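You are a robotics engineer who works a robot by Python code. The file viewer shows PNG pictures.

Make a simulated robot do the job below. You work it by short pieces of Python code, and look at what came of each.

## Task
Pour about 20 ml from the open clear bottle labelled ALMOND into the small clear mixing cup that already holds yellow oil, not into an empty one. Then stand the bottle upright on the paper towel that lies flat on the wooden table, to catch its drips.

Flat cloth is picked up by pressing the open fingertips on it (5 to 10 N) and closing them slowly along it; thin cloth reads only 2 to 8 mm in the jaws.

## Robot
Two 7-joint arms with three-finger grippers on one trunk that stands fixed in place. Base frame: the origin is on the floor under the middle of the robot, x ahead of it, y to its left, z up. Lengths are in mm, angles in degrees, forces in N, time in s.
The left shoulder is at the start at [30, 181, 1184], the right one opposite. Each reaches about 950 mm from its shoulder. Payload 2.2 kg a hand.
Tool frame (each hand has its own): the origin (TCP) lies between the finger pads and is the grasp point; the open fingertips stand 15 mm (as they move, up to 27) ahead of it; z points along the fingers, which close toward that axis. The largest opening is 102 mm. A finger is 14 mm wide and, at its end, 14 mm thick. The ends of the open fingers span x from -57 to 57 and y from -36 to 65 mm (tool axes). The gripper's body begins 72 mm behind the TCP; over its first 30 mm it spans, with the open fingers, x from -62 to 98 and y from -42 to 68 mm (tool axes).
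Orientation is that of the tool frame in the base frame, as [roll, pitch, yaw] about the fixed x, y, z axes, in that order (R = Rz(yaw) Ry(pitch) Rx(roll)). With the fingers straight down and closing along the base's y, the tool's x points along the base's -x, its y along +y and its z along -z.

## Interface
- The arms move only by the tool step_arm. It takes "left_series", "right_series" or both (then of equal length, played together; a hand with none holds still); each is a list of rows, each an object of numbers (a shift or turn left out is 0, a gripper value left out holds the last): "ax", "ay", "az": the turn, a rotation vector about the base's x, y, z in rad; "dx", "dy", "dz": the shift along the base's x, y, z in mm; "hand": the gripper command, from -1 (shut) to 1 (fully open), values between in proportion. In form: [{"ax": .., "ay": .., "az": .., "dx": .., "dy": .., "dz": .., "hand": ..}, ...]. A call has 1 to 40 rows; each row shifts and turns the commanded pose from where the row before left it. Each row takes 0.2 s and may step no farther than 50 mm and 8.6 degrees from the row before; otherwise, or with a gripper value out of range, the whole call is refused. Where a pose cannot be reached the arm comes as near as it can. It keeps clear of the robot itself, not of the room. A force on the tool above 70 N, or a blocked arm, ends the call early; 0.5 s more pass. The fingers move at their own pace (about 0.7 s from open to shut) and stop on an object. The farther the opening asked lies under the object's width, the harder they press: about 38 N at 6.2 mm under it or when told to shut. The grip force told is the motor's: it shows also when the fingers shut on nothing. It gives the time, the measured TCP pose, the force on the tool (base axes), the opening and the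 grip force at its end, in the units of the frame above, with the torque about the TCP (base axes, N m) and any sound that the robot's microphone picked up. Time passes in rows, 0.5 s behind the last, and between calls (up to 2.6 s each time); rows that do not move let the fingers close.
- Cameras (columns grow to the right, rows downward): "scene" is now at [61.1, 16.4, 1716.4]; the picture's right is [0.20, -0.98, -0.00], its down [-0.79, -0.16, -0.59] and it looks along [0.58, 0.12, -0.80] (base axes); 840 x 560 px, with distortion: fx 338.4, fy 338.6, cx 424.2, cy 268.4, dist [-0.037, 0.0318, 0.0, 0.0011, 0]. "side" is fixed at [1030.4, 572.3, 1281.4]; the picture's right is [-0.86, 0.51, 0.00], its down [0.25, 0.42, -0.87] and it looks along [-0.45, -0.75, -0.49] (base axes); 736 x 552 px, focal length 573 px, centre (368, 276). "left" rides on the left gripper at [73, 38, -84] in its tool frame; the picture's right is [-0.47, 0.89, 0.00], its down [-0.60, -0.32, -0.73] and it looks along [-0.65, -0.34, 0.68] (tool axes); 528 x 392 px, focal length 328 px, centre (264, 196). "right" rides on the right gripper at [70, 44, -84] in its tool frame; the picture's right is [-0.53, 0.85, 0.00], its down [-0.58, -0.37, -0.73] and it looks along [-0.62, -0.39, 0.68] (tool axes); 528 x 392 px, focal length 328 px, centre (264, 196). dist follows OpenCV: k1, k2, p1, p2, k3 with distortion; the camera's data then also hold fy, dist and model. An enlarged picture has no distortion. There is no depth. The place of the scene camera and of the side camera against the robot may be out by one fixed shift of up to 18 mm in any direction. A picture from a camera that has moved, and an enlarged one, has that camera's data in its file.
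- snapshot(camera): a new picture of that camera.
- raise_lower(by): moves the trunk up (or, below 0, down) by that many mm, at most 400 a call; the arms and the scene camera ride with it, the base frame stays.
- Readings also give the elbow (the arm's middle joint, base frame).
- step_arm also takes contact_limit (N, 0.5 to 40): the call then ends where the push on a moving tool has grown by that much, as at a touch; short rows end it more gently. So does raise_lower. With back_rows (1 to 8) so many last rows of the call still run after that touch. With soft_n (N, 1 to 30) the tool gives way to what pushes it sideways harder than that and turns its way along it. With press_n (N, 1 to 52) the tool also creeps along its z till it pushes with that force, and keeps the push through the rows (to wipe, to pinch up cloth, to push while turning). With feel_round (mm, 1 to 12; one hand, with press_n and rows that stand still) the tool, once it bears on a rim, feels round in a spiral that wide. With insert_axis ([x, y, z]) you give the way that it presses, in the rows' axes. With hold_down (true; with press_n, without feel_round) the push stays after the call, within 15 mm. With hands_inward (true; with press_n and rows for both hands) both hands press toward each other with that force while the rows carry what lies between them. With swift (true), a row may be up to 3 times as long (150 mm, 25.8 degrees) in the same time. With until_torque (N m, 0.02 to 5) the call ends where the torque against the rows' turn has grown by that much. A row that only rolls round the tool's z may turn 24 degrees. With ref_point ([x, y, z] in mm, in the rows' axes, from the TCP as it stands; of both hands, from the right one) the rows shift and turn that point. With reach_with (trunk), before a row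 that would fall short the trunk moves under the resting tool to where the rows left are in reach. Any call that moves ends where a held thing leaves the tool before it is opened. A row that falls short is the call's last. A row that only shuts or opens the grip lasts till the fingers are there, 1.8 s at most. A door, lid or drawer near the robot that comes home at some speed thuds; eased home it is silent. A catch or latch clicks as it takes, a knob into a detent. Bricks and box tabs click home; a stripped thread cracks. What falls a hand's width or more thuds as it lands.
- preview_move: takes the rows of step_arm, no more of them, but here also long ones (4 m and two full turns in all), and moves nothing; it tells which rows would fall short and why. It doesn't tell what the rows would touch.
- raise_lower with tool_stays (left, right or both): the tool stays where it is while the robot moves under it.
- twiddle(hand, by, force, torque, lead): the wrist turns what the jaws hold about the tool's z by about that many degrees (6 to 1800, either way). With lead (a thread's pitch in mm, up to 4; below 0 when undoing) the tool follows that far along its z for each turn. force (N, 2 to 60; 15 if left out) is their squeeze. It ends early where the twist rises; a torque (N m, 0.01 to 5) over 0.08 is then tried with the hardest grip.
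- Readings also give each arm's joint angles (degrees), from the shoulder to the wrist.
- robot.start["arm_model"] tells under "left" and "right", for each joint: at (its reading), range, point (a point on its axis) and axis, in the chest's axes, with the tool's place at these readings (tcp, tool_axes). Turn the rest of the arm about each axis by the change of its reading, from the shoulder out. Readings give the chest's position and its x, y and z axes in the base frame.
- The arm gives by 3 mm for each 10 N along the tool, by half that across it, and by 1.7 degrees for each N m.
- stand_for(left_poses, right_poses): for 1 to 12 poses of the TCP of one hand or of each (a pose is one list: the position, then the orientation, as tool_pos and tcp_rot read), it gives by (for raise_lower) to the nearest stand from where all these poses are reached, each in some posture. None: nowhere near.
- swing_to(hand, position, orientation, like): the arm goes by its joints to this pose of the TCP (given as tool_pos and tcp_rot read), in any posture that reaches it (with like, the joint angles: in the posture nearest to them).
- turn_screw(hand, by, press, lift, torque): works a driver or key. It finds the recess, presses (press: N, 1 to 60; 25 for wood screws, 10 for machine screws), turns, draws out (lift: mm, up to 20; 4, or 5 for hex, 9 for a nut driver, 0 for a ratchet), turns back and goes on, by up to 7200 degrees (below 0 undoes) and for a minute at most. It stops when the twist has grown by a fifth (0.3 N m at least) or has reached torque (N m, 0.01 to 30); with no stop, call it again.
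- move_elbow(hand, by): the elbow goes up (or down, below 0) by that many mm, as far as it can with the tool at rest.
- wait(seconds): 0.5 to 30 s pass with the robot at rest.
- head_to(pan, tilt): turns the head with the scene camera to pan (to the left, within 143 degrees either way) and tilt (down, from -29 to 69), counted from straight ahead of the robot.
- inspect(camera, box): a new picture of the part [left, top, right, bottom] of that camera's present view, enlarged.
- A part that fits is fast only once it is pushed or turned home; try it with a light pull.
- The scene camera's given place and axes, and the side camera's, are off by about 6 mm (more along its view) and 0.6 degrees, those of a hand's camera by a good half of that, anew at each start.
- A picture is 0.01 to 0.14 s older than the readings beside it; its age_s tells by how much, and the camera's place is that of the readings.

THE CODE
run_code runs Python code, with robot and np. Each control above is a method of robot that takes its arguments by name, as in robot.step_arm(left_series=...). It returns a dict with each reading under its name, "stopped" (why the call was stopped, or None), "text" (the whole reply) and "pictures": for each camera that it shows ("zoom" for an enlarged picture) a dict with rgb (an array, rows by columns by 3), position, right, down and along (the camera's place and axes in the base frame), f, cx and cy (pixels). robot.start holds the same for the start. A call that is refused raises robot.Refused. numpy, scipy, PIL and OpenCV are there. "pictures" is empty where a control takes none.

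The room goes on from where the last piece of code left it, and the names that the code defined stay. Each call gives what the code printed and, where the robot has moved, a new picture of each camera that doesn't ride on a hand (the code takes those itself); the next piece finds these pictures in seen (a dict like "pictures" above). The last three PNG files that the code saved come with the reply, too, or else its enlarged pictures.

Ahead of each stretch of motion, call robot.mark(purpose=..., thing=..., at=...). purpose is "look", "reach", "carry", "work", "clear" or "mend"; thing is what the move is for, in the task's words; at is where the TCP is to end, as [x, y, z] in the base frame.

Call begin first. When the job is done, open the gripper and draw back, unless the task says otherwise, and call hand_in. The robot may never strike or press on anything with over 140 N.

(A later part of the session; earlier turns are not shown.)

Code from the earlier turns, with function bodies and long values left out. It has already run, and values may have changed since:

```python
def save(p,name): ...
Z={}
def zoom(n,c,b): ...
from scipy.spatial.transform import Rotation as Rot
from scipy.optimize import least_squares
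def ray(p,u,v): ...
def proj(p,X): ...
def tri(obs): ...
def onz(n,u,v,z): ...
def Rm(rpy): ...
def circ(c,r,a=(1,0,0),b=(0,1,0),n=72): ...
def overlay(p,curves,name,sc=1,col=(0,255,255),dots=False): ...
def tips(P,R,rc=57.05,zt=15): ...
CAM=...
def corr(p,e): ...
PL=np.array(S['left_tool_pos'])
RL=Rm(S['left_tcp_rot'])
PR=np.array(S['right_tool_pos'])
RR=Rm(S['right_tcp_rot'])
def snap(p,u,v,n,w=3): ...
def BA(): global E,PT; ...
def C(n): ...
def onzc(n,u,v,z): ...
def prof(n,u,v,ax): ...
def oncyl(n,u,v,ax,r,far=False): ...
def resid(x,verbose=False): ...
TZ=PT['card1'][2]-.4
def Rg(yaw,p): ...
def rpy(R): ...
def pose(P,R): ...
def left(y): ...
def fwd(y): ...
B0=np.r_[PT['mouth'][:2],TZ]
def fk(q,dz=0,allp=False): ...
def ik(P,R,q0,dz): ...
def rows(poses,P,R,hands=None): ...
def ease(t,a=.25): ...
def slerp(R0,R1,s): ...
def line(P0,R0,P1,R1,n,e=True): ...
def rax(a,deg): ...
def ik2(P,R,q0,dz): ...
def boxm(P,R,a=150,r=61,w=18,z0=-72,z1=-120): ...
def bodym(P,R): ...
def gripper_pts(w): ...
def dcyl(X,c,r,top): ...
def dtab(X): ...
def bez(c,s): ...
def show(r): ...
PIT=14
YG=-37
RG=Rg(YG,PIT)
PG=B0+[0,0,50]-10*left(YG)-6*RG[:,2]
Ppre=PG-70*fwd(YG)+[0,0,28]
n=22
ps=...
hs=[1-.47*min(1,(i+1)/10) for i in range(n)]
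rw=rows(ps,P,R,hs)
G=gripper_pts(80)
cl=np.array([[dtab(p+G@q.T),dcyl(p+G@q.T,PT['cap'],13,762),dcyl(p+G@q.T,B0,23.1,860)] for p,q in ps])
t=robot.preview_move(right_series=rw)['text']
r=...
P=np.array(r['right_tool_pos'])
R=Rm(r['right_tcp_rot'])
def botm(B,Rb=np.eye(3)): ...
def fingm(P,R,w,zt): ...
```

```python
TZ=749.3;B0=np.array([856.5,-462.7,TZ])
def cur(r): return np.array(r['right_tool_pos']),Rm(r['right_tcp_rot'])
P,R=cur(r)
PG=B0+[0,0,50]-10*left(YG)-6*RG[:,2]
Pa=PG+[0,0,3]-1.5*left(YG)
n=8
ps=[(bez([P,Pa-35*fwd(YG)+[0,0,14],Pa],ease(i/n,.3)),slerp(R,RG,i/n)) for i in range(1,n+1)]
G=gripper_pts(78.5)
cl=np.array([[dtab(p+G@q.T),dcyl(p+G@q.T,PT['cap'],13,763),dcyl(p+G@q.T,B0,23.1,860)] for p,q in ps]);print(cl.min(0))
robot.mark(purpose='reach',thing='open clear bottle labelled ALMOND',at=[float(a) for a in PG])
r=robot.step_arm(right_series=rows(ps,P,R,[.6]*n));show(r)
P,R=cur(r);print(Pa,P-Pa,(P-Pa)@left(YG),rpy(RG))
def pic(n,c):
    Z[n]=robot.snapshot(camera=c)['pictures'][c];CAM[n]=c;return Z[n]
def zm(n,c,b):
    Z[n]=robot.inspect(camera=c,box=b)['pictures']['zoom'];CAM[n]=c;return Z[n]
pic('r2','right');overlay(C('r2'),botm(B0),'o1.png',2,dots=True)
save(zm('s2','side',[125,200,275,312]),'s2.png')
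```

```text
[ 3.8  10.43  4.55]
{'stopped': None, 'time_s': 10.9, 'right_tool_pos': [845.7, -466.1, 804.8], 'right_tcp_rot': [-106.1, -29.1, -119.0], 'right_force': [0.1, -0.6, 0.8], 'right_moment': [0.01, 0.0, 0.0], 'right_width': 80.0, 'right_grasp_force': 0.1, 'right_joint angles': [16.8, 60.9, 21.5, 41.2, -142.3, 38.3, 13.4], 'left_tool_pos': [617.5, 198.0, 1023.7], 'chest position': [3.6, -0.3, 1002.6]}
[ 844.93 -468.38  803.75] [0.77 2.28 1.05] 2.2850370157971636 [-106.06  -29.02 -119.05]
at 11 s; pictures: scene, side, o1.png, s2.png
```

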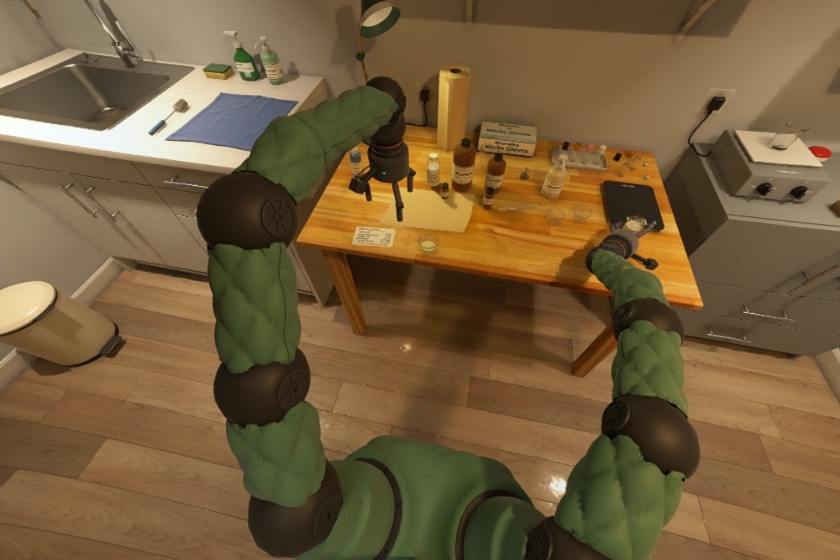

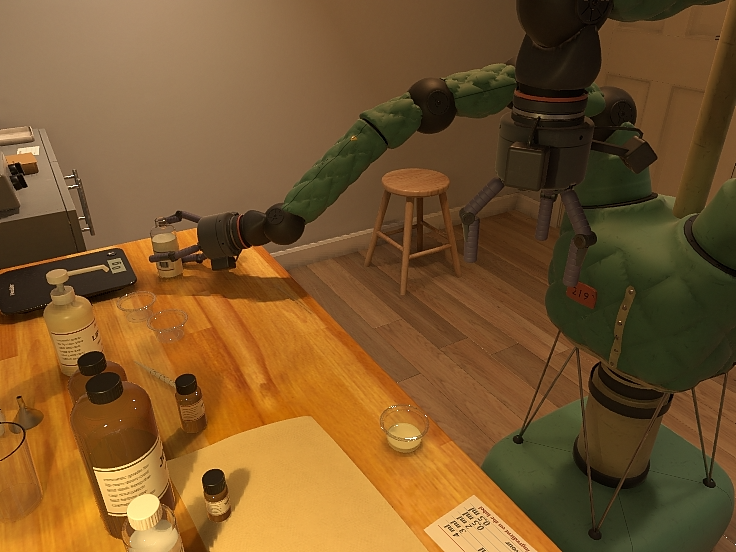

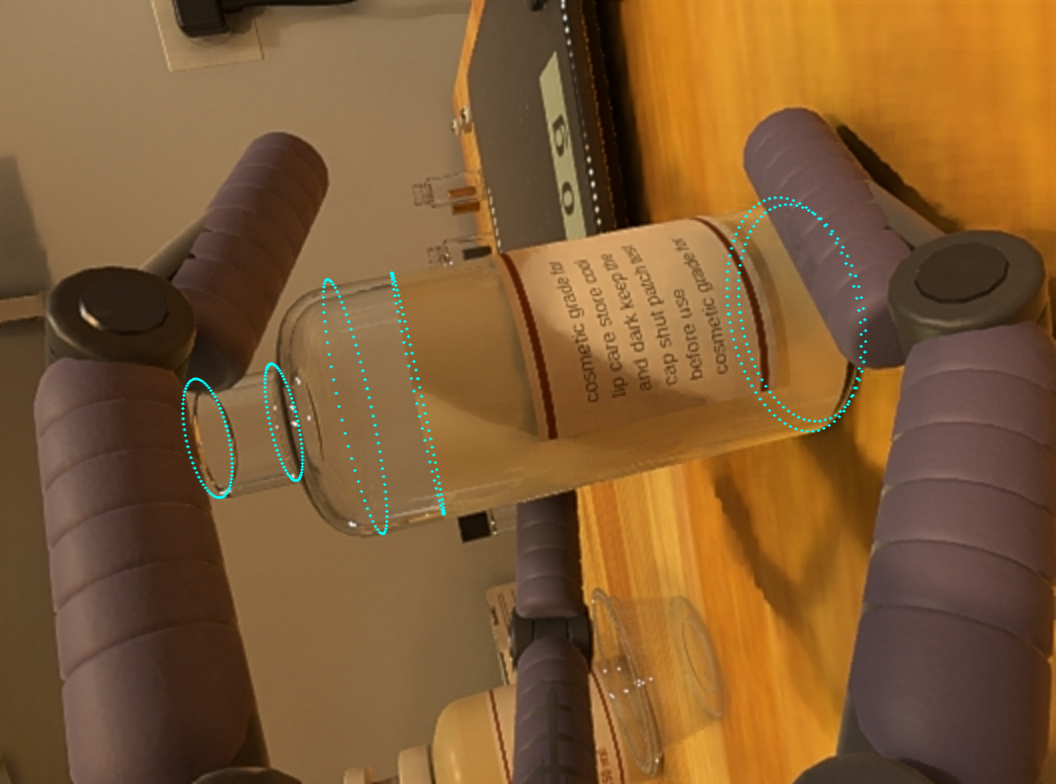

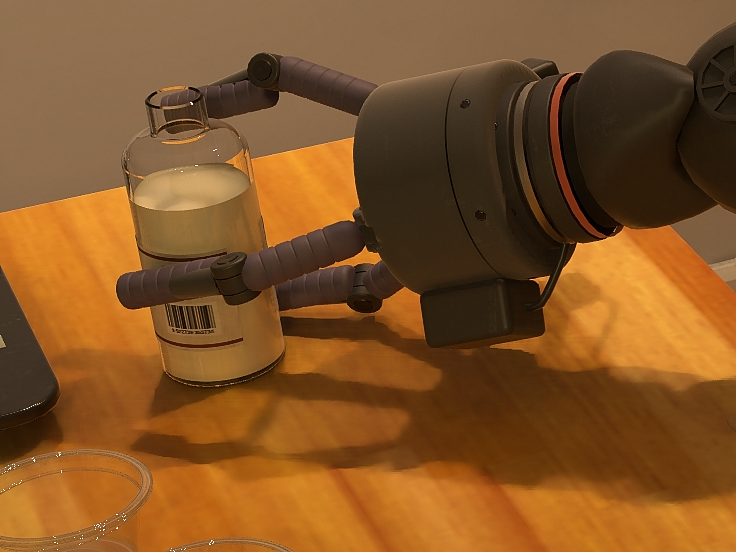

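```python
d=PG+[0,0,.5]-P;print(d)
rw=[dict(hand=.44),dict(dx=d[0]/2,dy=d[1]/2,dz=d[2]/2),dict(dx=d[0]/2,dy=d[1]/2,dz=d[2]/2),dict(hand=.3),dict(hand=.12),dict(),dict()]
r=robot.step_arm(right_series=rw);show(r)
P,R=cur(r);print(P-PG)
pic('r3','right');overlay(C('r3'),botm(B0),'o1.png',2,dots=True)
zm('s3','side',[115,208,221,288]);overlay(C('s3'),botm(B0),'o2.png',2,dots=True)
```

```text
[ 0.13 -1.08 -3.55]
{'stopped': None, 'time_s': 13.7, 'right_tool_pos': [847.5, -468.6, 800.9], 'right_tcp_rot': [-106.3, -29.3, -118.8], 'right_force': [-0.1, 0.0, 0.6], 'right_moment': [-0.03, 0.01, 0.01], 'right_width': 60.3, 'right_grasp_force': 36.0, 'right_joint angles': [16.9, 61.5, 21.1, 40.7, -142.2, 38.0, 13.2], 'left_tool_pos': [617.5, 198.0, 1023.7], 'chest position': [3.5, -0.3, 1002.6]}
[ 1.67 -1.42  0.15]
at 14 s; pictures: scene, side, o1.png, o2.png
```

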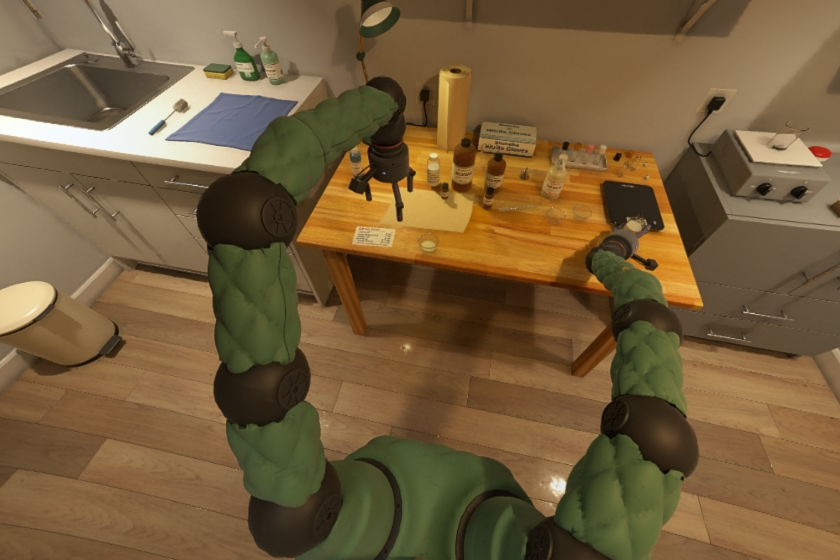

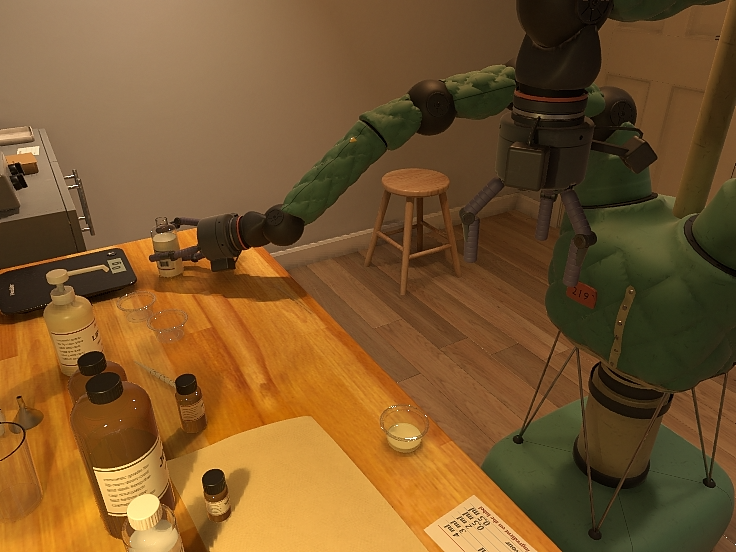

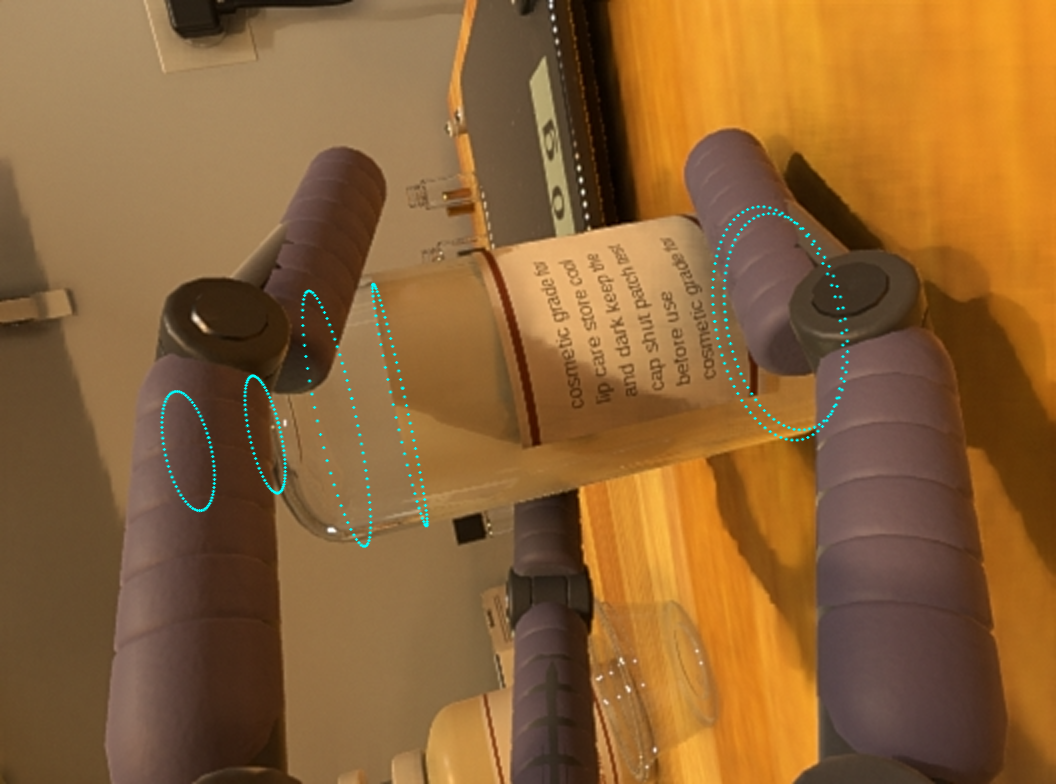

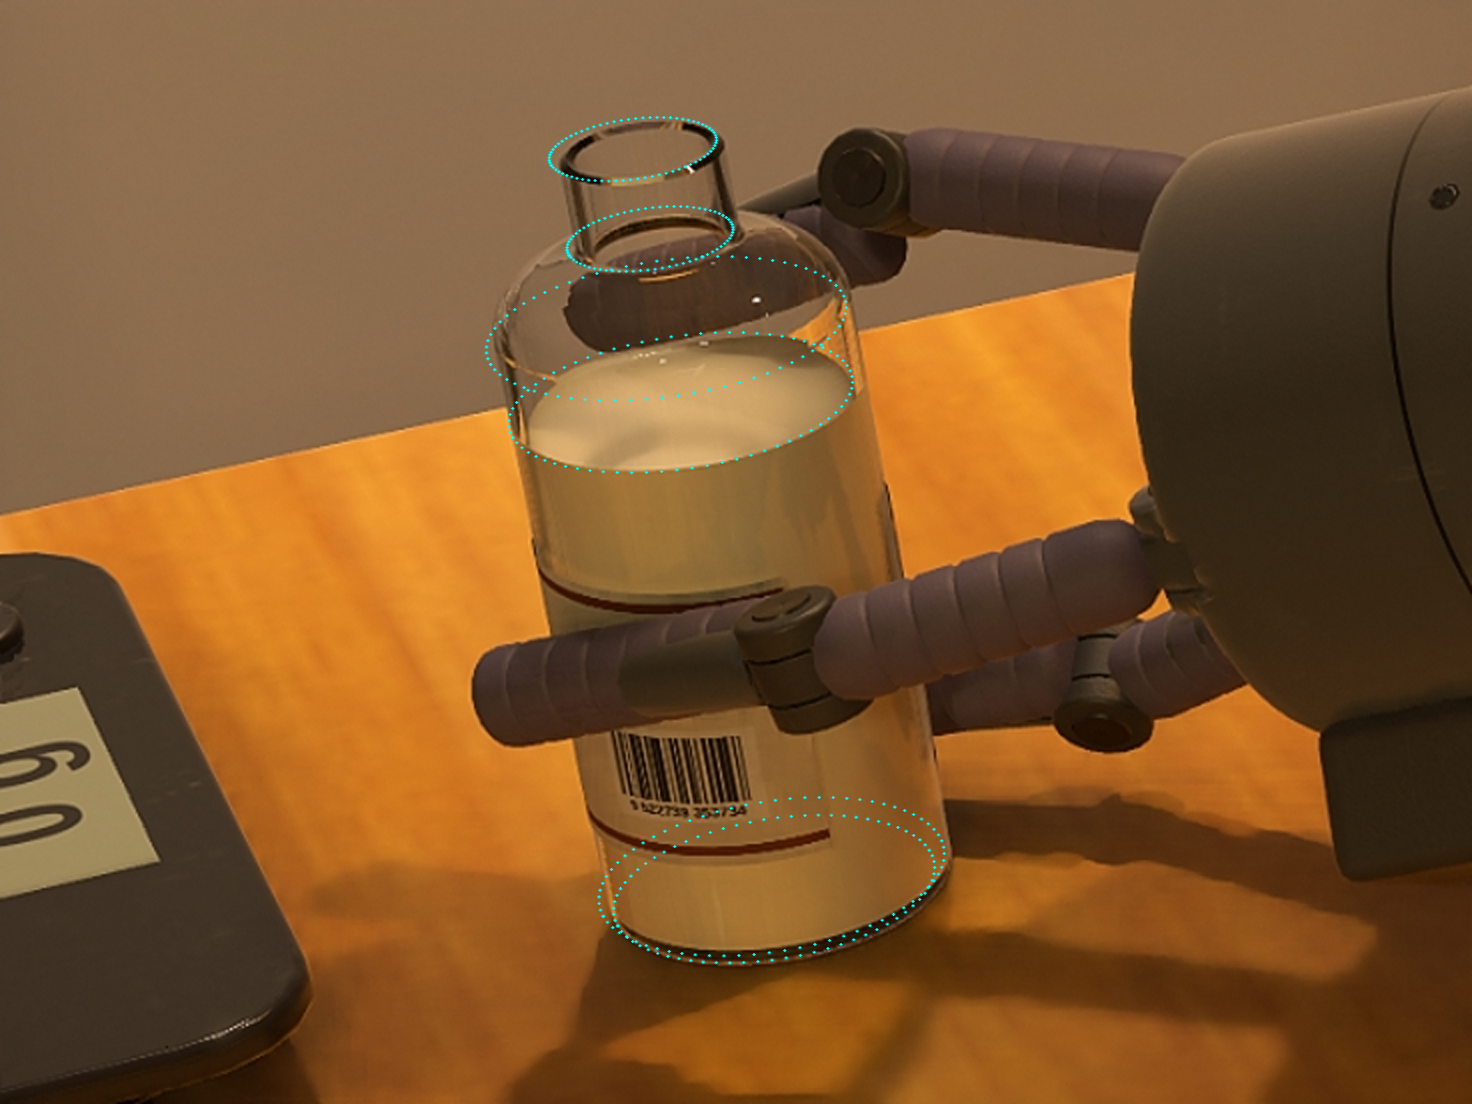

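```python
B1=B0-1.1*left(YG)
Bt=R.T@(B1-P);At=R.T@np.array([0,0,1.]);Rgr=R.copy();Pgr=P.copy();print(Bt,At)
def fitc(obs,z0):
    def f(x): return [np.linalg.norm(onzc(n,u,v,x[2])[:2]-x[:2])-x[3] for n,pts in obs.items() for u,v in pts]
    s=least_squares(f,[714.6,132,z0,25]);return s.x,np.abs(s.fun).max()
print('rim out',fitc({'cd':[(163,200),(565,235),(345,67),(385,370)],'cl':[(101,215),(429,213),(262,77),(268,353)],'cs':[(290,277),(549,280),(418,176),(420,378)]},777))
print('step',fitc({'cd':[(345,117),(196,230),(533,255),(226,160),(514,195)],'cl':[(131,200),(400,200),(270,319),(193,301),(351,291)],'cs':[(419,206),(313,285),(525,290)]},771))
print('oil',fitc({'cd':[(345,218),(375,432),(228,280),(494,300),(250,250),(460,260),(265,395),(470,397)],'cl':[(270,63),(268,255),(156,160),(380,158),(205,238),(335,234)],'cs':[(417,257),(420,400),(328,325),(506,318)]},755))
print('base',fitc({'cd':[(370,459),(240,394),(486,394),(300,445),(440,441)],'cl':[(270,51),(200,74),(335,72)],'cs':[(420,411),(350,389),(485,392)]},749))
# bottle volume
def rin(s,ri=21.8,rn=8.9):
    return np.where(s<86.5,ri,np.where(s<98,rn+(ri-rn)*np.sqrt(np.clip(1-((s-86.5)/11.5)**2,0,1)),rn))
def Vkeep(th,ri=21.8,rn=8.9,head=0):
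    s=np.arange(2.05,112,.1);rr=rin(s,ri,rn);t=np.radians(th)
    x0=rn-(112-s)/np.tan(t)-head/np.sin(t);c=np.clip(x0/rr,-1,1)
    return (rr*rr*(np.arccos(c)-c*np.sqrt(1-c*c))).sum()*.1/1000
V0=np.pi*21.8**2*(74.5-2)/1000;print(V0)
print([(t,round(V0-Vkeep(t),1)) for t in range(62,86,2)])
```

```text
[-32.59  37.86  16.16] [ 0.49 -0.84 -0.24]
rim out (array([714.92, 131.73, 778.14,  31.38]), np.float64(1.134525084745416))
step (array([714.63, 131.54, 772.9 ,  26.13]), np.float64(0.976530397125277))
oil (array([714.95, 131.72, 755.51,  22.13]), np.float64(0.8476641516034569))
base (array([714.77, 131.68, 748.06,  20.74]), np.float64(1.3808734609328006))
108.24326072017097
[(62, np.float64(-18.7)), (64, np.float64(-16.2)), (66, np.float64(-13.4)), (68, np.float64(-10.1)), (70, np.float64(-6.1)), (72, np.float64(-1.2)), (74, np.float64(4.9)), (76, np.float64(12.5)), (78, np.float64(20.9)), (80, np.float64(29.7)), (82, np.float64(38.7)), (84, np.float64(47.8))]
at 14 s; pictures: none, as the robot has not moved
```

```python
CUP=np.array([714.9,131.7,778.]);YP=-3
def Rw(th,yaw,phi): return rax([0,0,1],yaw-YG)@rax(fwd(YG),-th)@rax([0,0,1],phi)@Rgr
def bottle(P,R): return P+R@Bt,R@At
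def lipof(P,R):
    b,a=bottle(P,R);dn=np.array([0,0,-1.])+a*a[2];dn/=np.linalg.norm(dn)
    return b+112*a+10.6*dn,np.degrees(np.arccos(a[2]))
def pourpose(th,back=7):
    Rr=Rw(th,YP,7);h=np.interp(th,[40,50,60,66,72,78,84],[103,91,78,68,60,56,54])
    L=np.r_[CUP[:2],TZ+h]-back*left(YP)
    return L-lipof(np.zeros(3),Rr)[0],Rr
e1=np.cross(At,[0,0,1]);e1/=np.linalg.norm(e1);e2=np.cross(At,e1)
BP=np.vstack([circ(Bt+At*s,rr,e1,e2,36) for s,rr in[(s,23.1) for s in np.linspace(0,90,19)]+[(96,18),(99,10.6),(112,10.6)]])
GH=gripper_pts(60.3)
def clear(ps,X,obs):
    return np.array([[dtab(p+X@q.T)]+[dcyl(p+X@q.T,*o) for o in obs] for p,q in ps])
OB=[(CUP,31.5,778.5),(PT['cap'],13,763),(PT['cup2'],31.5,778.5),(PT['cup3'],31.5,778.5),(PT['van'],10,807),(PT['vit'],15,824),(PT['jojo'],38,930)]
P,R=cur(r);Pe,Re=pourpose(60)
ctrl=[P,P+[0,0,90],P+[-90,90,60],Pe+[10,-190,35],Pe+[0,-50,22],Pe]
u=np.linspace(0,1,400);cv=np.array([bez(ctrl,s) for s in u]);al=np.r_[0,np.cumsum(np.linalg.norm(np.diff(cv,axis=0),axis=1))]
def mj(t): t=np.clip(t,0,1);return t**3*(10-15*t+6*t*t)
def ss(t): t=np.clip(t,0,1);return t*t*(3-2*t)
n=30;ps=[]
for i in range(1,n+1):
    t=i/n;s=.75*mj(t)+.25*ss(t);p=bez(ctrl,np.interp(s*al[-1],al,u));k=ss((t-.5)/.5)
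    ps.append((p,Rw(60*k,YG+(YP-YG)*s,7*k)))
cl=clear(ps,np.vstack([GH,BP]),OB[:4]);print(np.c_[[p for p,_ in ps],cl])
rw=rows(ps,P,R);t=robot.preview_move(right_series=rw)['text'];print(t)
print(clear([pourpose(a) for a in(60,66,72,78,84)],np.vstack([GH,BP]),OB[:1]))
if 'every row' in t and cl[:,1:].min()>6:
    robot.mark(purpose='carry',thing='ALMOND bottle to the mixing cup that holds yellow oil',at=[float(a) for a in Pe])
    r=robot.step_arm(right_series=rw);show(r);P,R=cur(r);print(P-Pe,lipof(P,R))
    def botc(P,R): return [P+circ(Bt+At*s,rr,e1,e2)@R.T for s,rr in[(2,23.1),(86,23.1),(112,10.6)]]
    zm('s4','side',[300,325,490,467]);overlay(C('s4'),botc(P,R)+[circ(CUP,31.4)],'o1.png',1.5,dots=True)
    zm('l4','left',[130,40,310,175]);overlay(C('l4'),botc(P,R)+[circ(CUP,31.4)],'o2.png',2,dots=True)
    pic('r4','right');overlay(C('r4'),botc(P,R)+[circ(CUP,31.4)],'o3.png',2,dots=True)
```

```text
[[ 847.5  -468.6   801.54    0.64  397.08   25.06  133.62   83.24]
 [ 847.46 -468.56  803.96    3.06  397.81   27.06  133.84   83.99]
 [ 847.2  -468.29  808.79    7.89  399.15   30.2   134.38   85.67]
 [ 846.27 -467.25  816.4    15.5   400.82   35.42  135.46   88.82]
 [ 843.7  -464.17  826.56   25.66  401.8    41.69  137.23   93.86]
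 [ 838.35 -456.98  837.64   36.74  400.11   45.98  139.35   94.17]
 [ 830.17 -444.42  846.98   46.08  394.15   50.3   138.48   91.5 ]
 [ 820.25 -427.04  853.42   52.52  384.29   56.61  134.81   89.1 ]
 [ 809.53 -405.72  857.32   56.42  371.58   65.64  123.09   88.1 ]
 [ 798.56 -381.08  859.28   58.38  356.76   74.7   110.42   90.  ]
 [ 787.66 -353.6   859.81   58.91  340.56   87.78   99.39   95.92]
 [ 777.08 -323.79  859.26   58.36  323.65  106.66   91.93  106.88]
 [ 767.02 -292.12  857.92   57.02  306.65  131.58   89.93  122.89]
 [ 757.62 -259.14  856.     55.1   282.09  160.49   94.7   143.24]
 [ 749.   -225.41  853.65   52.75  255.55  191.62  106.25  166.87]
 [ 741.23 -191.49  851.     49.68  229.39  218.52  123.38  192.49]
 [ 734.37 -157.96  848.14   45.67  202.65  244.33  143.78  218.07]
 [ 728.42 -125.38  845.13   41.04  177.23  270.63  165.44  241.21]
 [ 723.4   -94.29  842.02   36.11  148.28  296.95  186.55  263.96]
 [ 719.26  -65.2   838.83   31.17  120.99  323.    205.21  285.6 ]
 [ 715.95  -38.54  835.57   26.52   96.88  348.5   223.13  305.65]
 [ 713.41  -14.7   832.28   22.35   75.86  373.11  239.48  323.52]
 [ 711.55    6.01  828.97   18.8    57.8   396.4   253.97  339.09]
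 [ 710.28   23.39  825.7    15.95   42.78  417.84  266.36  352.26]
 [ 709.48   37.33  822.56   13.77   31.29  432.99  276.49  362.95]
 [ 709.04   47.89  819.7    12.25   23.08  441.44  283.49  371.01]
 [ 708.84   55.26  817.31   11.36   17.92  447.3   287.95  375.71]
 [ 708.78   59.8   815.61   11.03   15.27  450.86  290.54  378.4 ]
 [ 708.77   62.03  814.68   11.09   13.79  452.57  291.7   379.6 ]
 [ 708.77   62.62  814.42   11.2    13.52  452.99  291.95  379.86]]
every row is in reach
[[11.2  13.52]
 [11.05 13.07]
 [13.53  9.29]
 [15.54  8.99]
 [19.39  9.64]]
{'stopped': None, 'time_s': 20.7, 'right_tool_pos': [708.1, 64.6, 813.1], 'right_tcp_rot': [171.7, -76.7, -3.3], 'right_force': [0.0, -1.2, -1.6], 'right_moment': [-0.03, 0.02, 0.01], 'right_width': 60.3, 'right_grasp_force': 36.2, 'right_joint angles': [-26.3, 52.4, 38.3, 65.4, -133.2, 64.7, -38.9], 'left_tool_pos': [616.3, 199.8, 1022.2], 'chest position': [4.1, 1.7, 1002.4]}
[-0.67  1.98 -1.32] (array([713.78, 126.64, 826.27]), np.float64(59.72323354745921))
at 22 s; pictures: scene, side, o1.png, o2.png, o3.png
```

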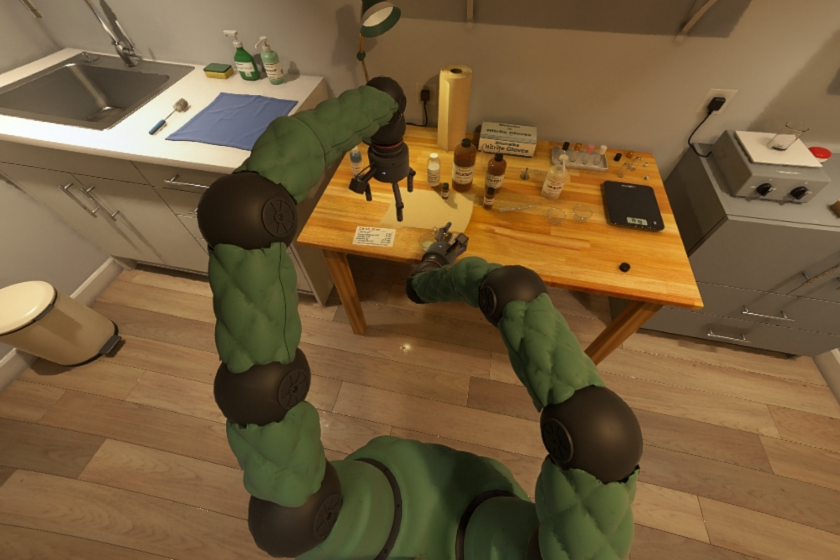

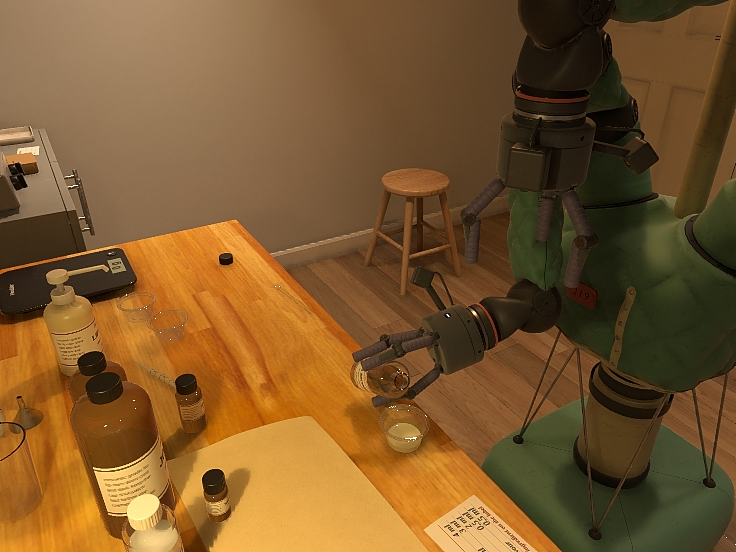

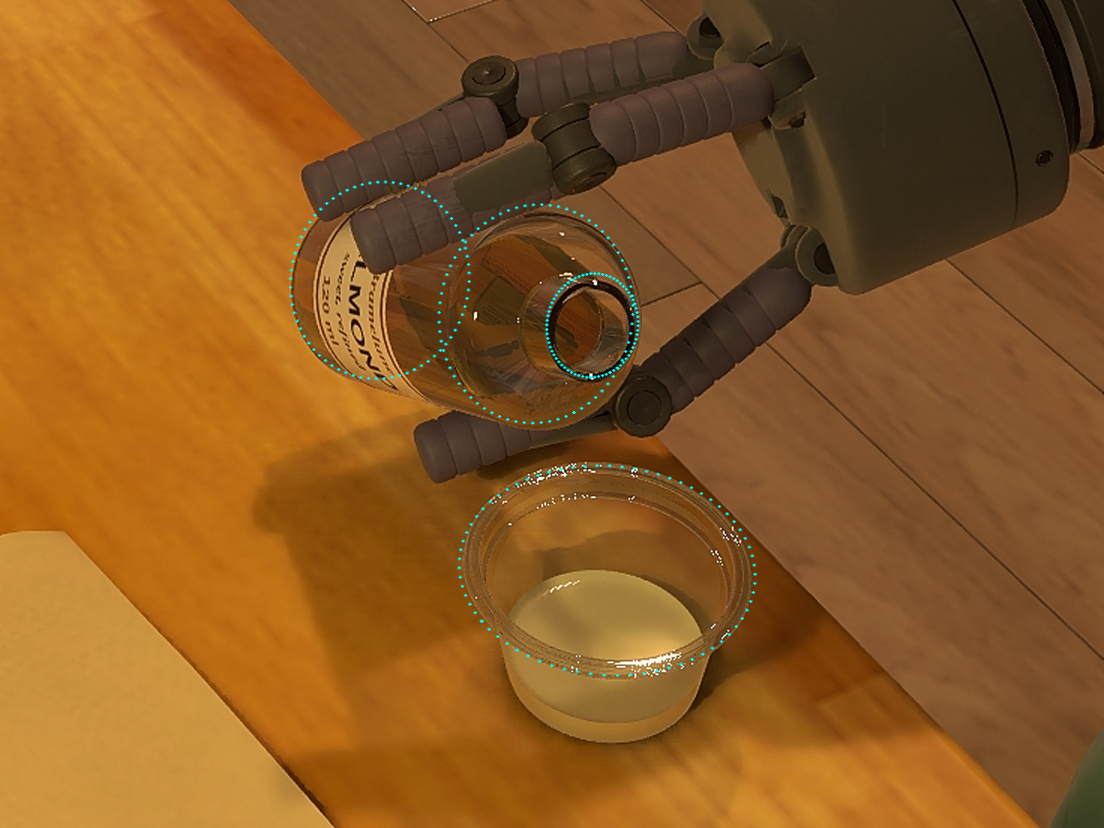

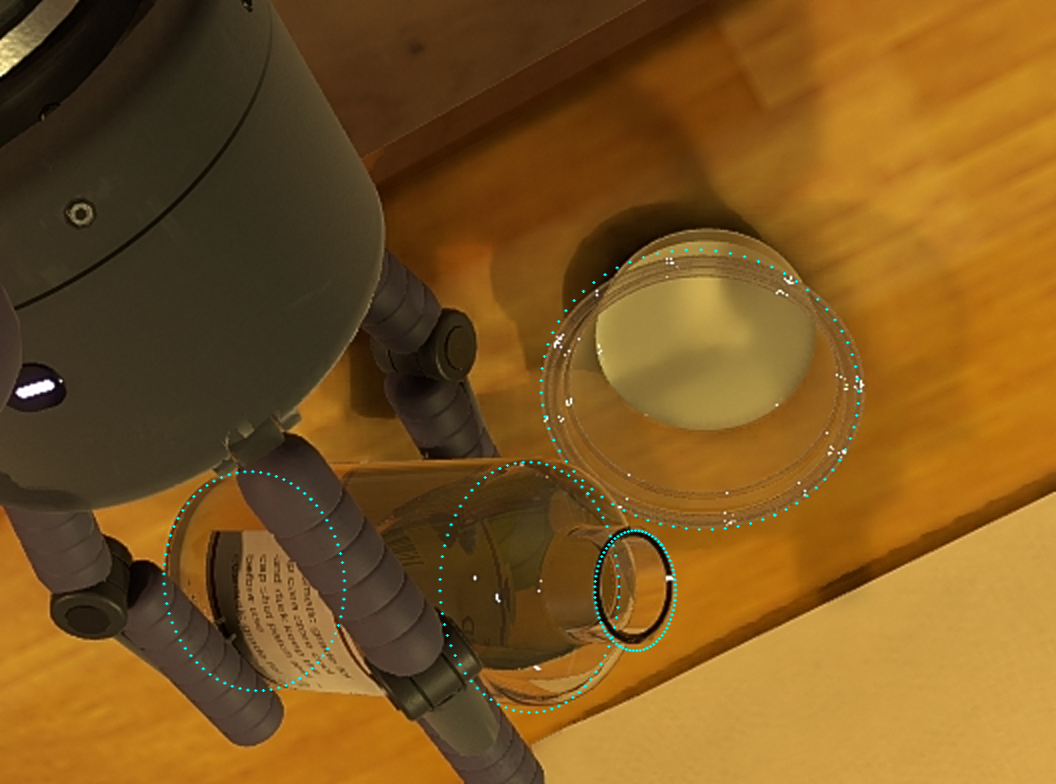

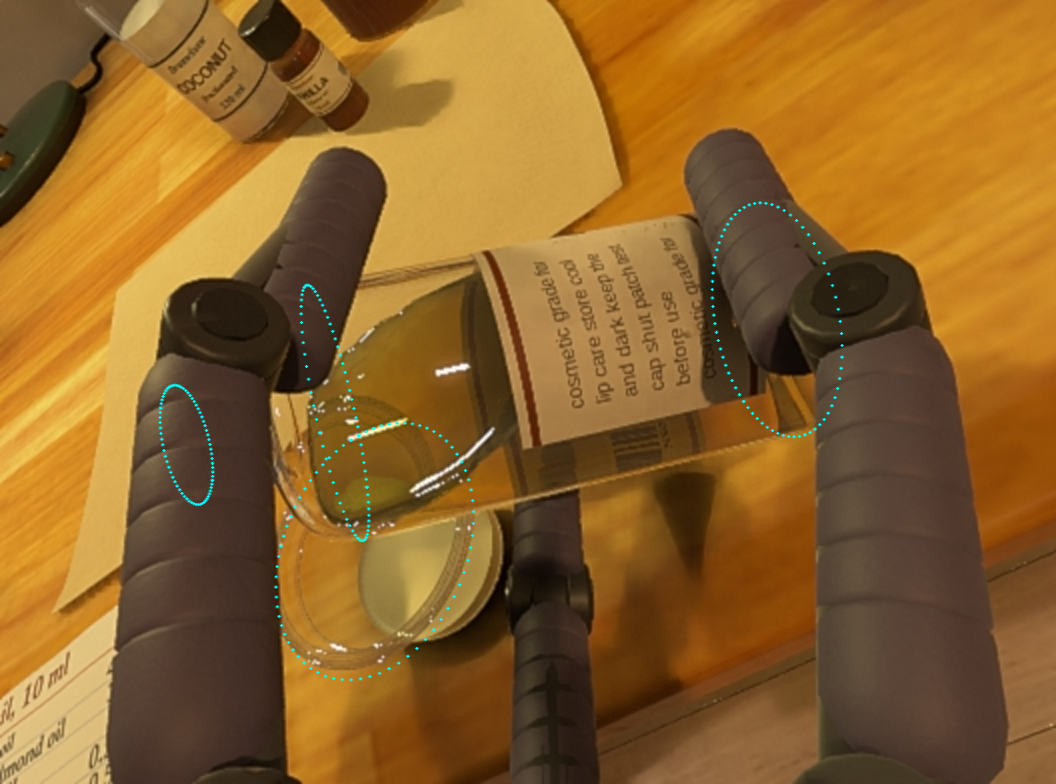

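```python
def rcup(z): return 22.13+.23*(z-755.5)
def vol(z): h=z-755.5;a=22.13;b=rcup(z);return np.pi*h*(a*a+a*b+b*b)/3000
def zfor(v): zz=np.linspace(750,778,300);return np.interp(v,vol(zz),zz)
for v in(0,5,10,15,18,20,22,25):
    q=proj(C('cd'),circ(np.r_[CUP[:2],zfor(v)],rcup(zfor(v)),n=360));print(v,round(zfor(v),1),q.min(0),q.max(0))
def tilt(th1,n,hold=0):
    global r,P,R
    P,R=cur(r);th0=lipof(P,R)[1];P0,R0=pourpose(th0);dP=P-P0;dR=Rot.from_matrix(R@R0.T).as_rotvec();ps=[]
    for i in range(1,n+1):
        s=ss(i/n);p,q=pourpose(th0+(th1-th0)*s);ps.append((p+dP*(1-s),Rot.from_rotvec(dR*(1-s)).as_matrix()@q))
    robot.mark(purpose='work',thing='pour about 20 ml from the ALMOND bottle into the mixing cup',at=[float(a) for a in ps[-1][0]])
    r=robot.step_arm(right_series=rows(ps,P,R)+[{}]*hold);show(r);P,R=cur(r);print(lipof(P,R))
def look():
    save(zm('s5','side',[360,396,450,464]),'o1.png')
    save(zm('s6','side',[330,350,480,462]),'o2.png')
    save(zm('l5','left',[160,60,310,172]),'o3.png')
tilt(73,12,3);look()
```

```text
0 755.5 [216.01 220.3 ] [502.73 429.29]
5 758.6 [211.62 202.2 ] [508.35 417.66]
10 761.6 [207.47 185.15] [513.66 406.66]
15 764.4 [203.54 168.99] [518.71 396.21]
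18 766.0 [201.27 159.67] [521.62 390.16]
20 767.1 [199.79 153.61] [523.51 386.22]
22 768.1 [198.33 147.66] [525.38 382.35]
25 769.6 [196.2  138.93] [528.11 376.66]
{'stopped': None, 'time_s': 24.9, 'right_tool_pos': [708.1, 60.3, 809.6], 'right_tcp_rot': [125.5, -71.3, 41.3], 'right_force': [0.1, 0.0, -2.6], 'right_moment': [0.0, -0.01, -0.01], 'right_width': 60.3, 'right_grasp_force': 35.8, 'right_joint angles': [-26.3, 55.3, 37.0, 64.4, -132.6, 68.6, -51.5], 'left_tool_pos': [616.3, 199.8, 1022.3], 'chest position': [4.1, 1.7, 1002.4]}
(array([713.87, 123.69, 808.01]), np.float64(73.10353750557371))
at 25 s; pictures: scene, side, o1.png, o2.png, o3.png
```

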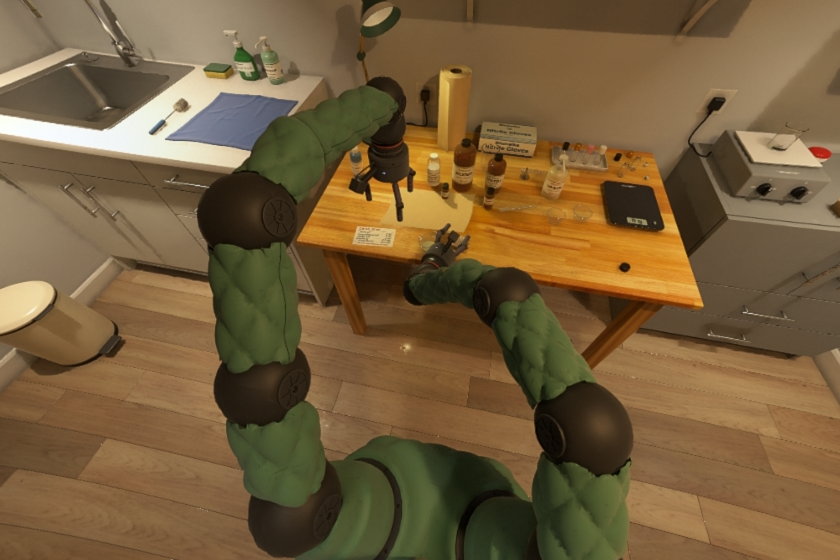

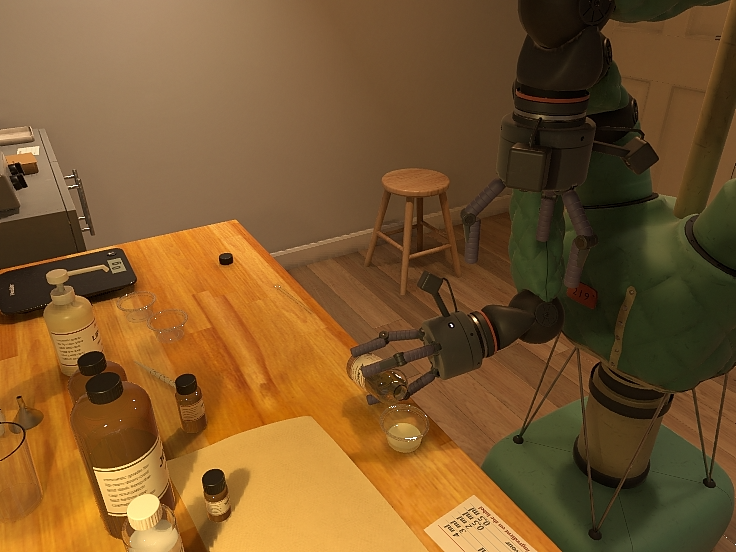

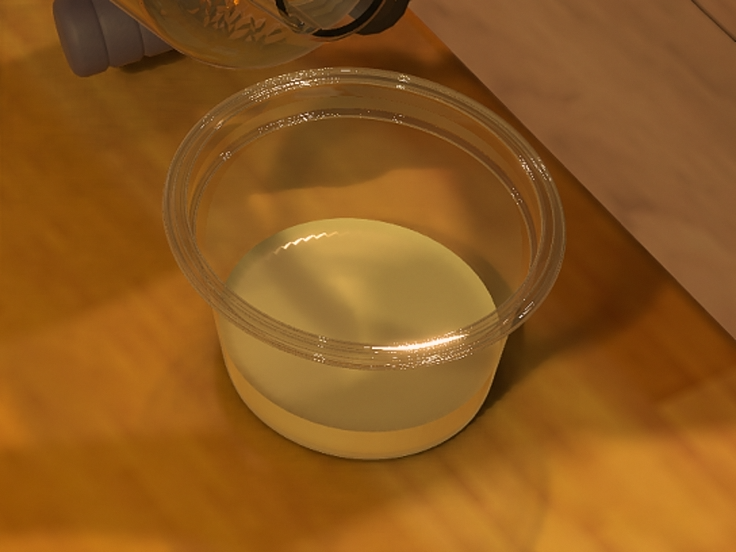

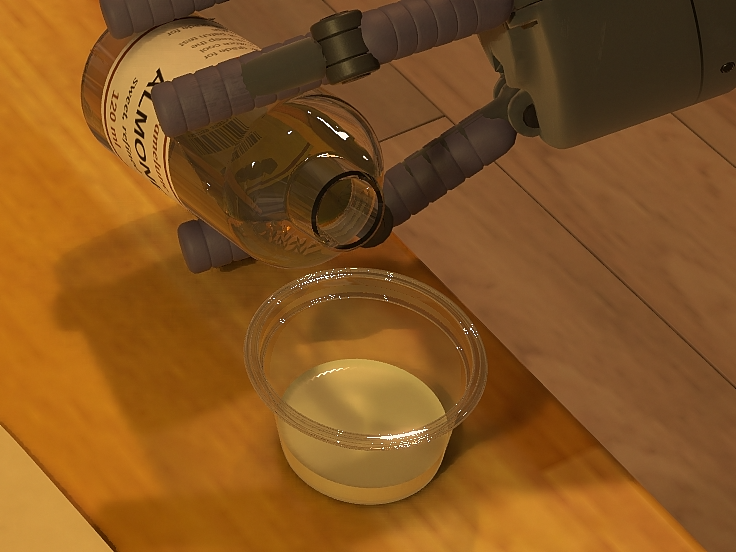

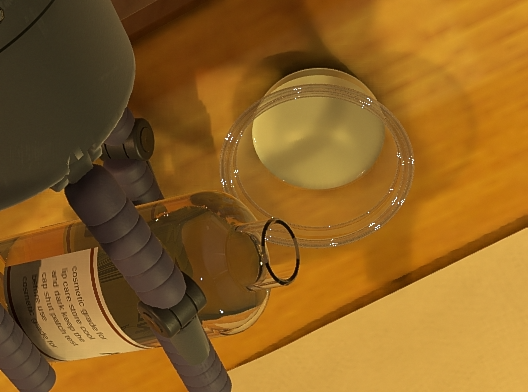

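```python
tilt(76.5,6,3);look()
```

```text
{'stopped': None, 'time_s': 27.1, 'right_tool_pos': [708.5, 60.0, 813.5], 'right_tcp_rot': [118.3, -69.2, 48.2], 'right_force': [0.7, 0.1, -1.9], 'right_moment': [0.04, 0.01, -0.02], 'right_width': 60.3, 'right_grasp_force': 37.0, 'right_joint angles': [-26.6, 55.8, 36.6, 64.3, -132.4, 69.7, -54.9], 'left_tool_pos': [616.3, 199.8, 1022.2], 'chest position': [4.1, 1.7, 1002.4]}
(array([714.08, 123.22, 808.39]), np.float64(76.29112867360276))
at 28 s; pictures: scene, side, o1.png, o2.png, o3.png
```

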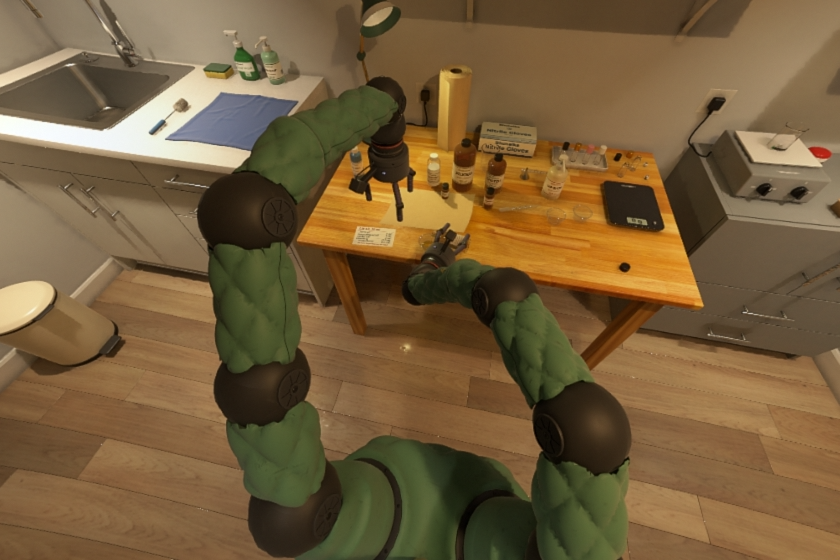

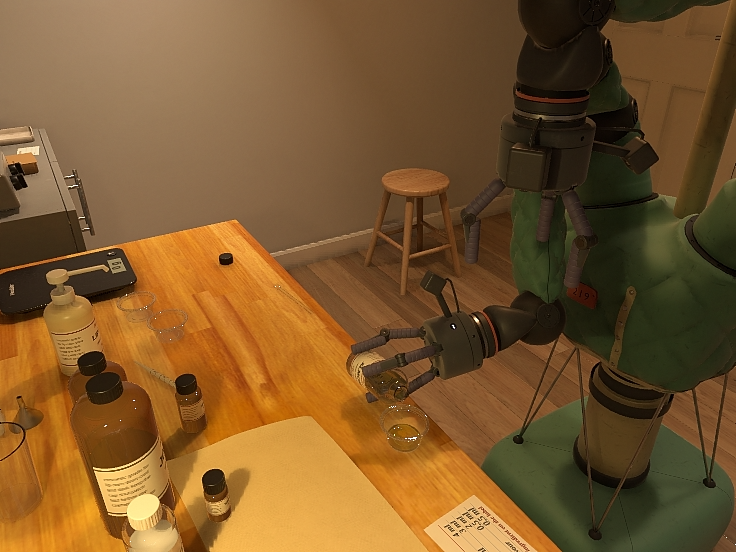

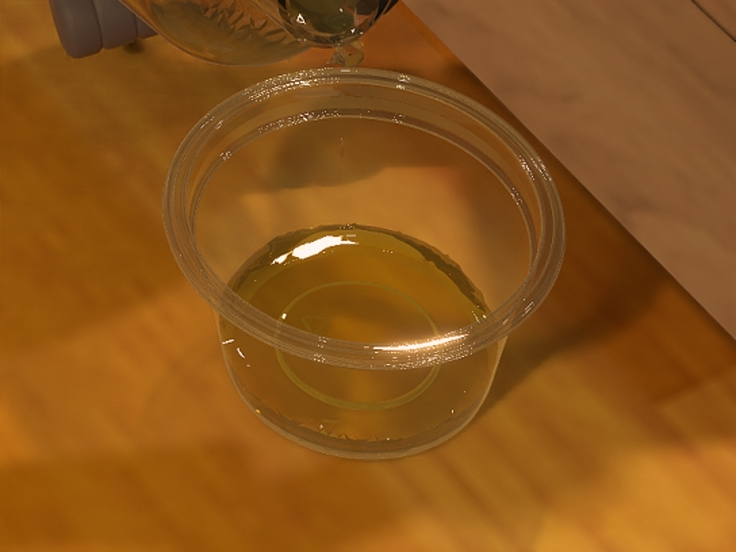

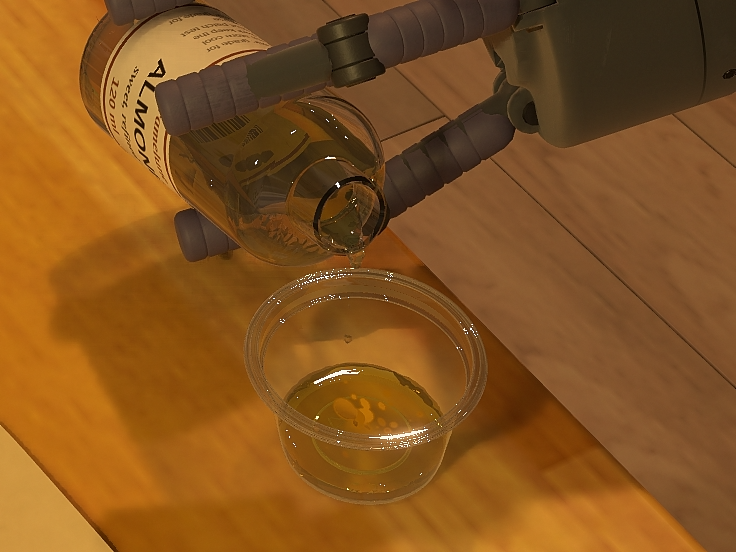

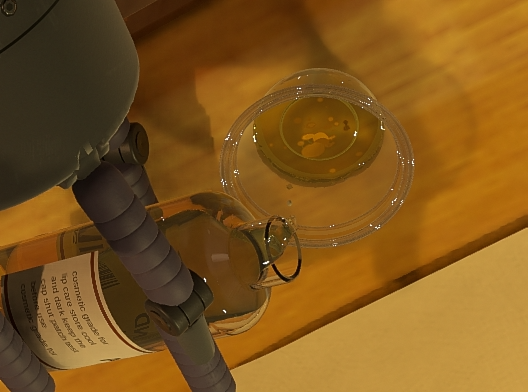

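```python
hist=[Z['s5']]
hist.append(zm('s5','side',[360,396,450,464]))
tilt(79,5,2);look();hist.append(Z['s5'])
save(hist[1],'o3.png')
```

```text
{'stopped': None, 'time_s': 32.5, 'right_tool_pos': [708.5, 61.9, 812.3], 'right_tcp_rot': [114.2, -66.9, 52.0], 'right_force': [-0.8, 0.2, -1.6], 'right_moment': [0.02, -0.02, 0.0], 'right_width': 60.3, 'right_grasp_force': 35.8, 'right_joint angles': [-26.9, 56.6, 36.2, 63.8, -132.0, 70.4, -57.6], 'left_tool_pos': [616.3, 199.8, 1022.2], 'chest position': [4.1, 1.8, 1002.4]}
(array([714.08, 124.8 , 804.14]), np.float64(79.048657782335))
at 33 s; pictures: scene, side, o1.png, o2.png, o3.png
```

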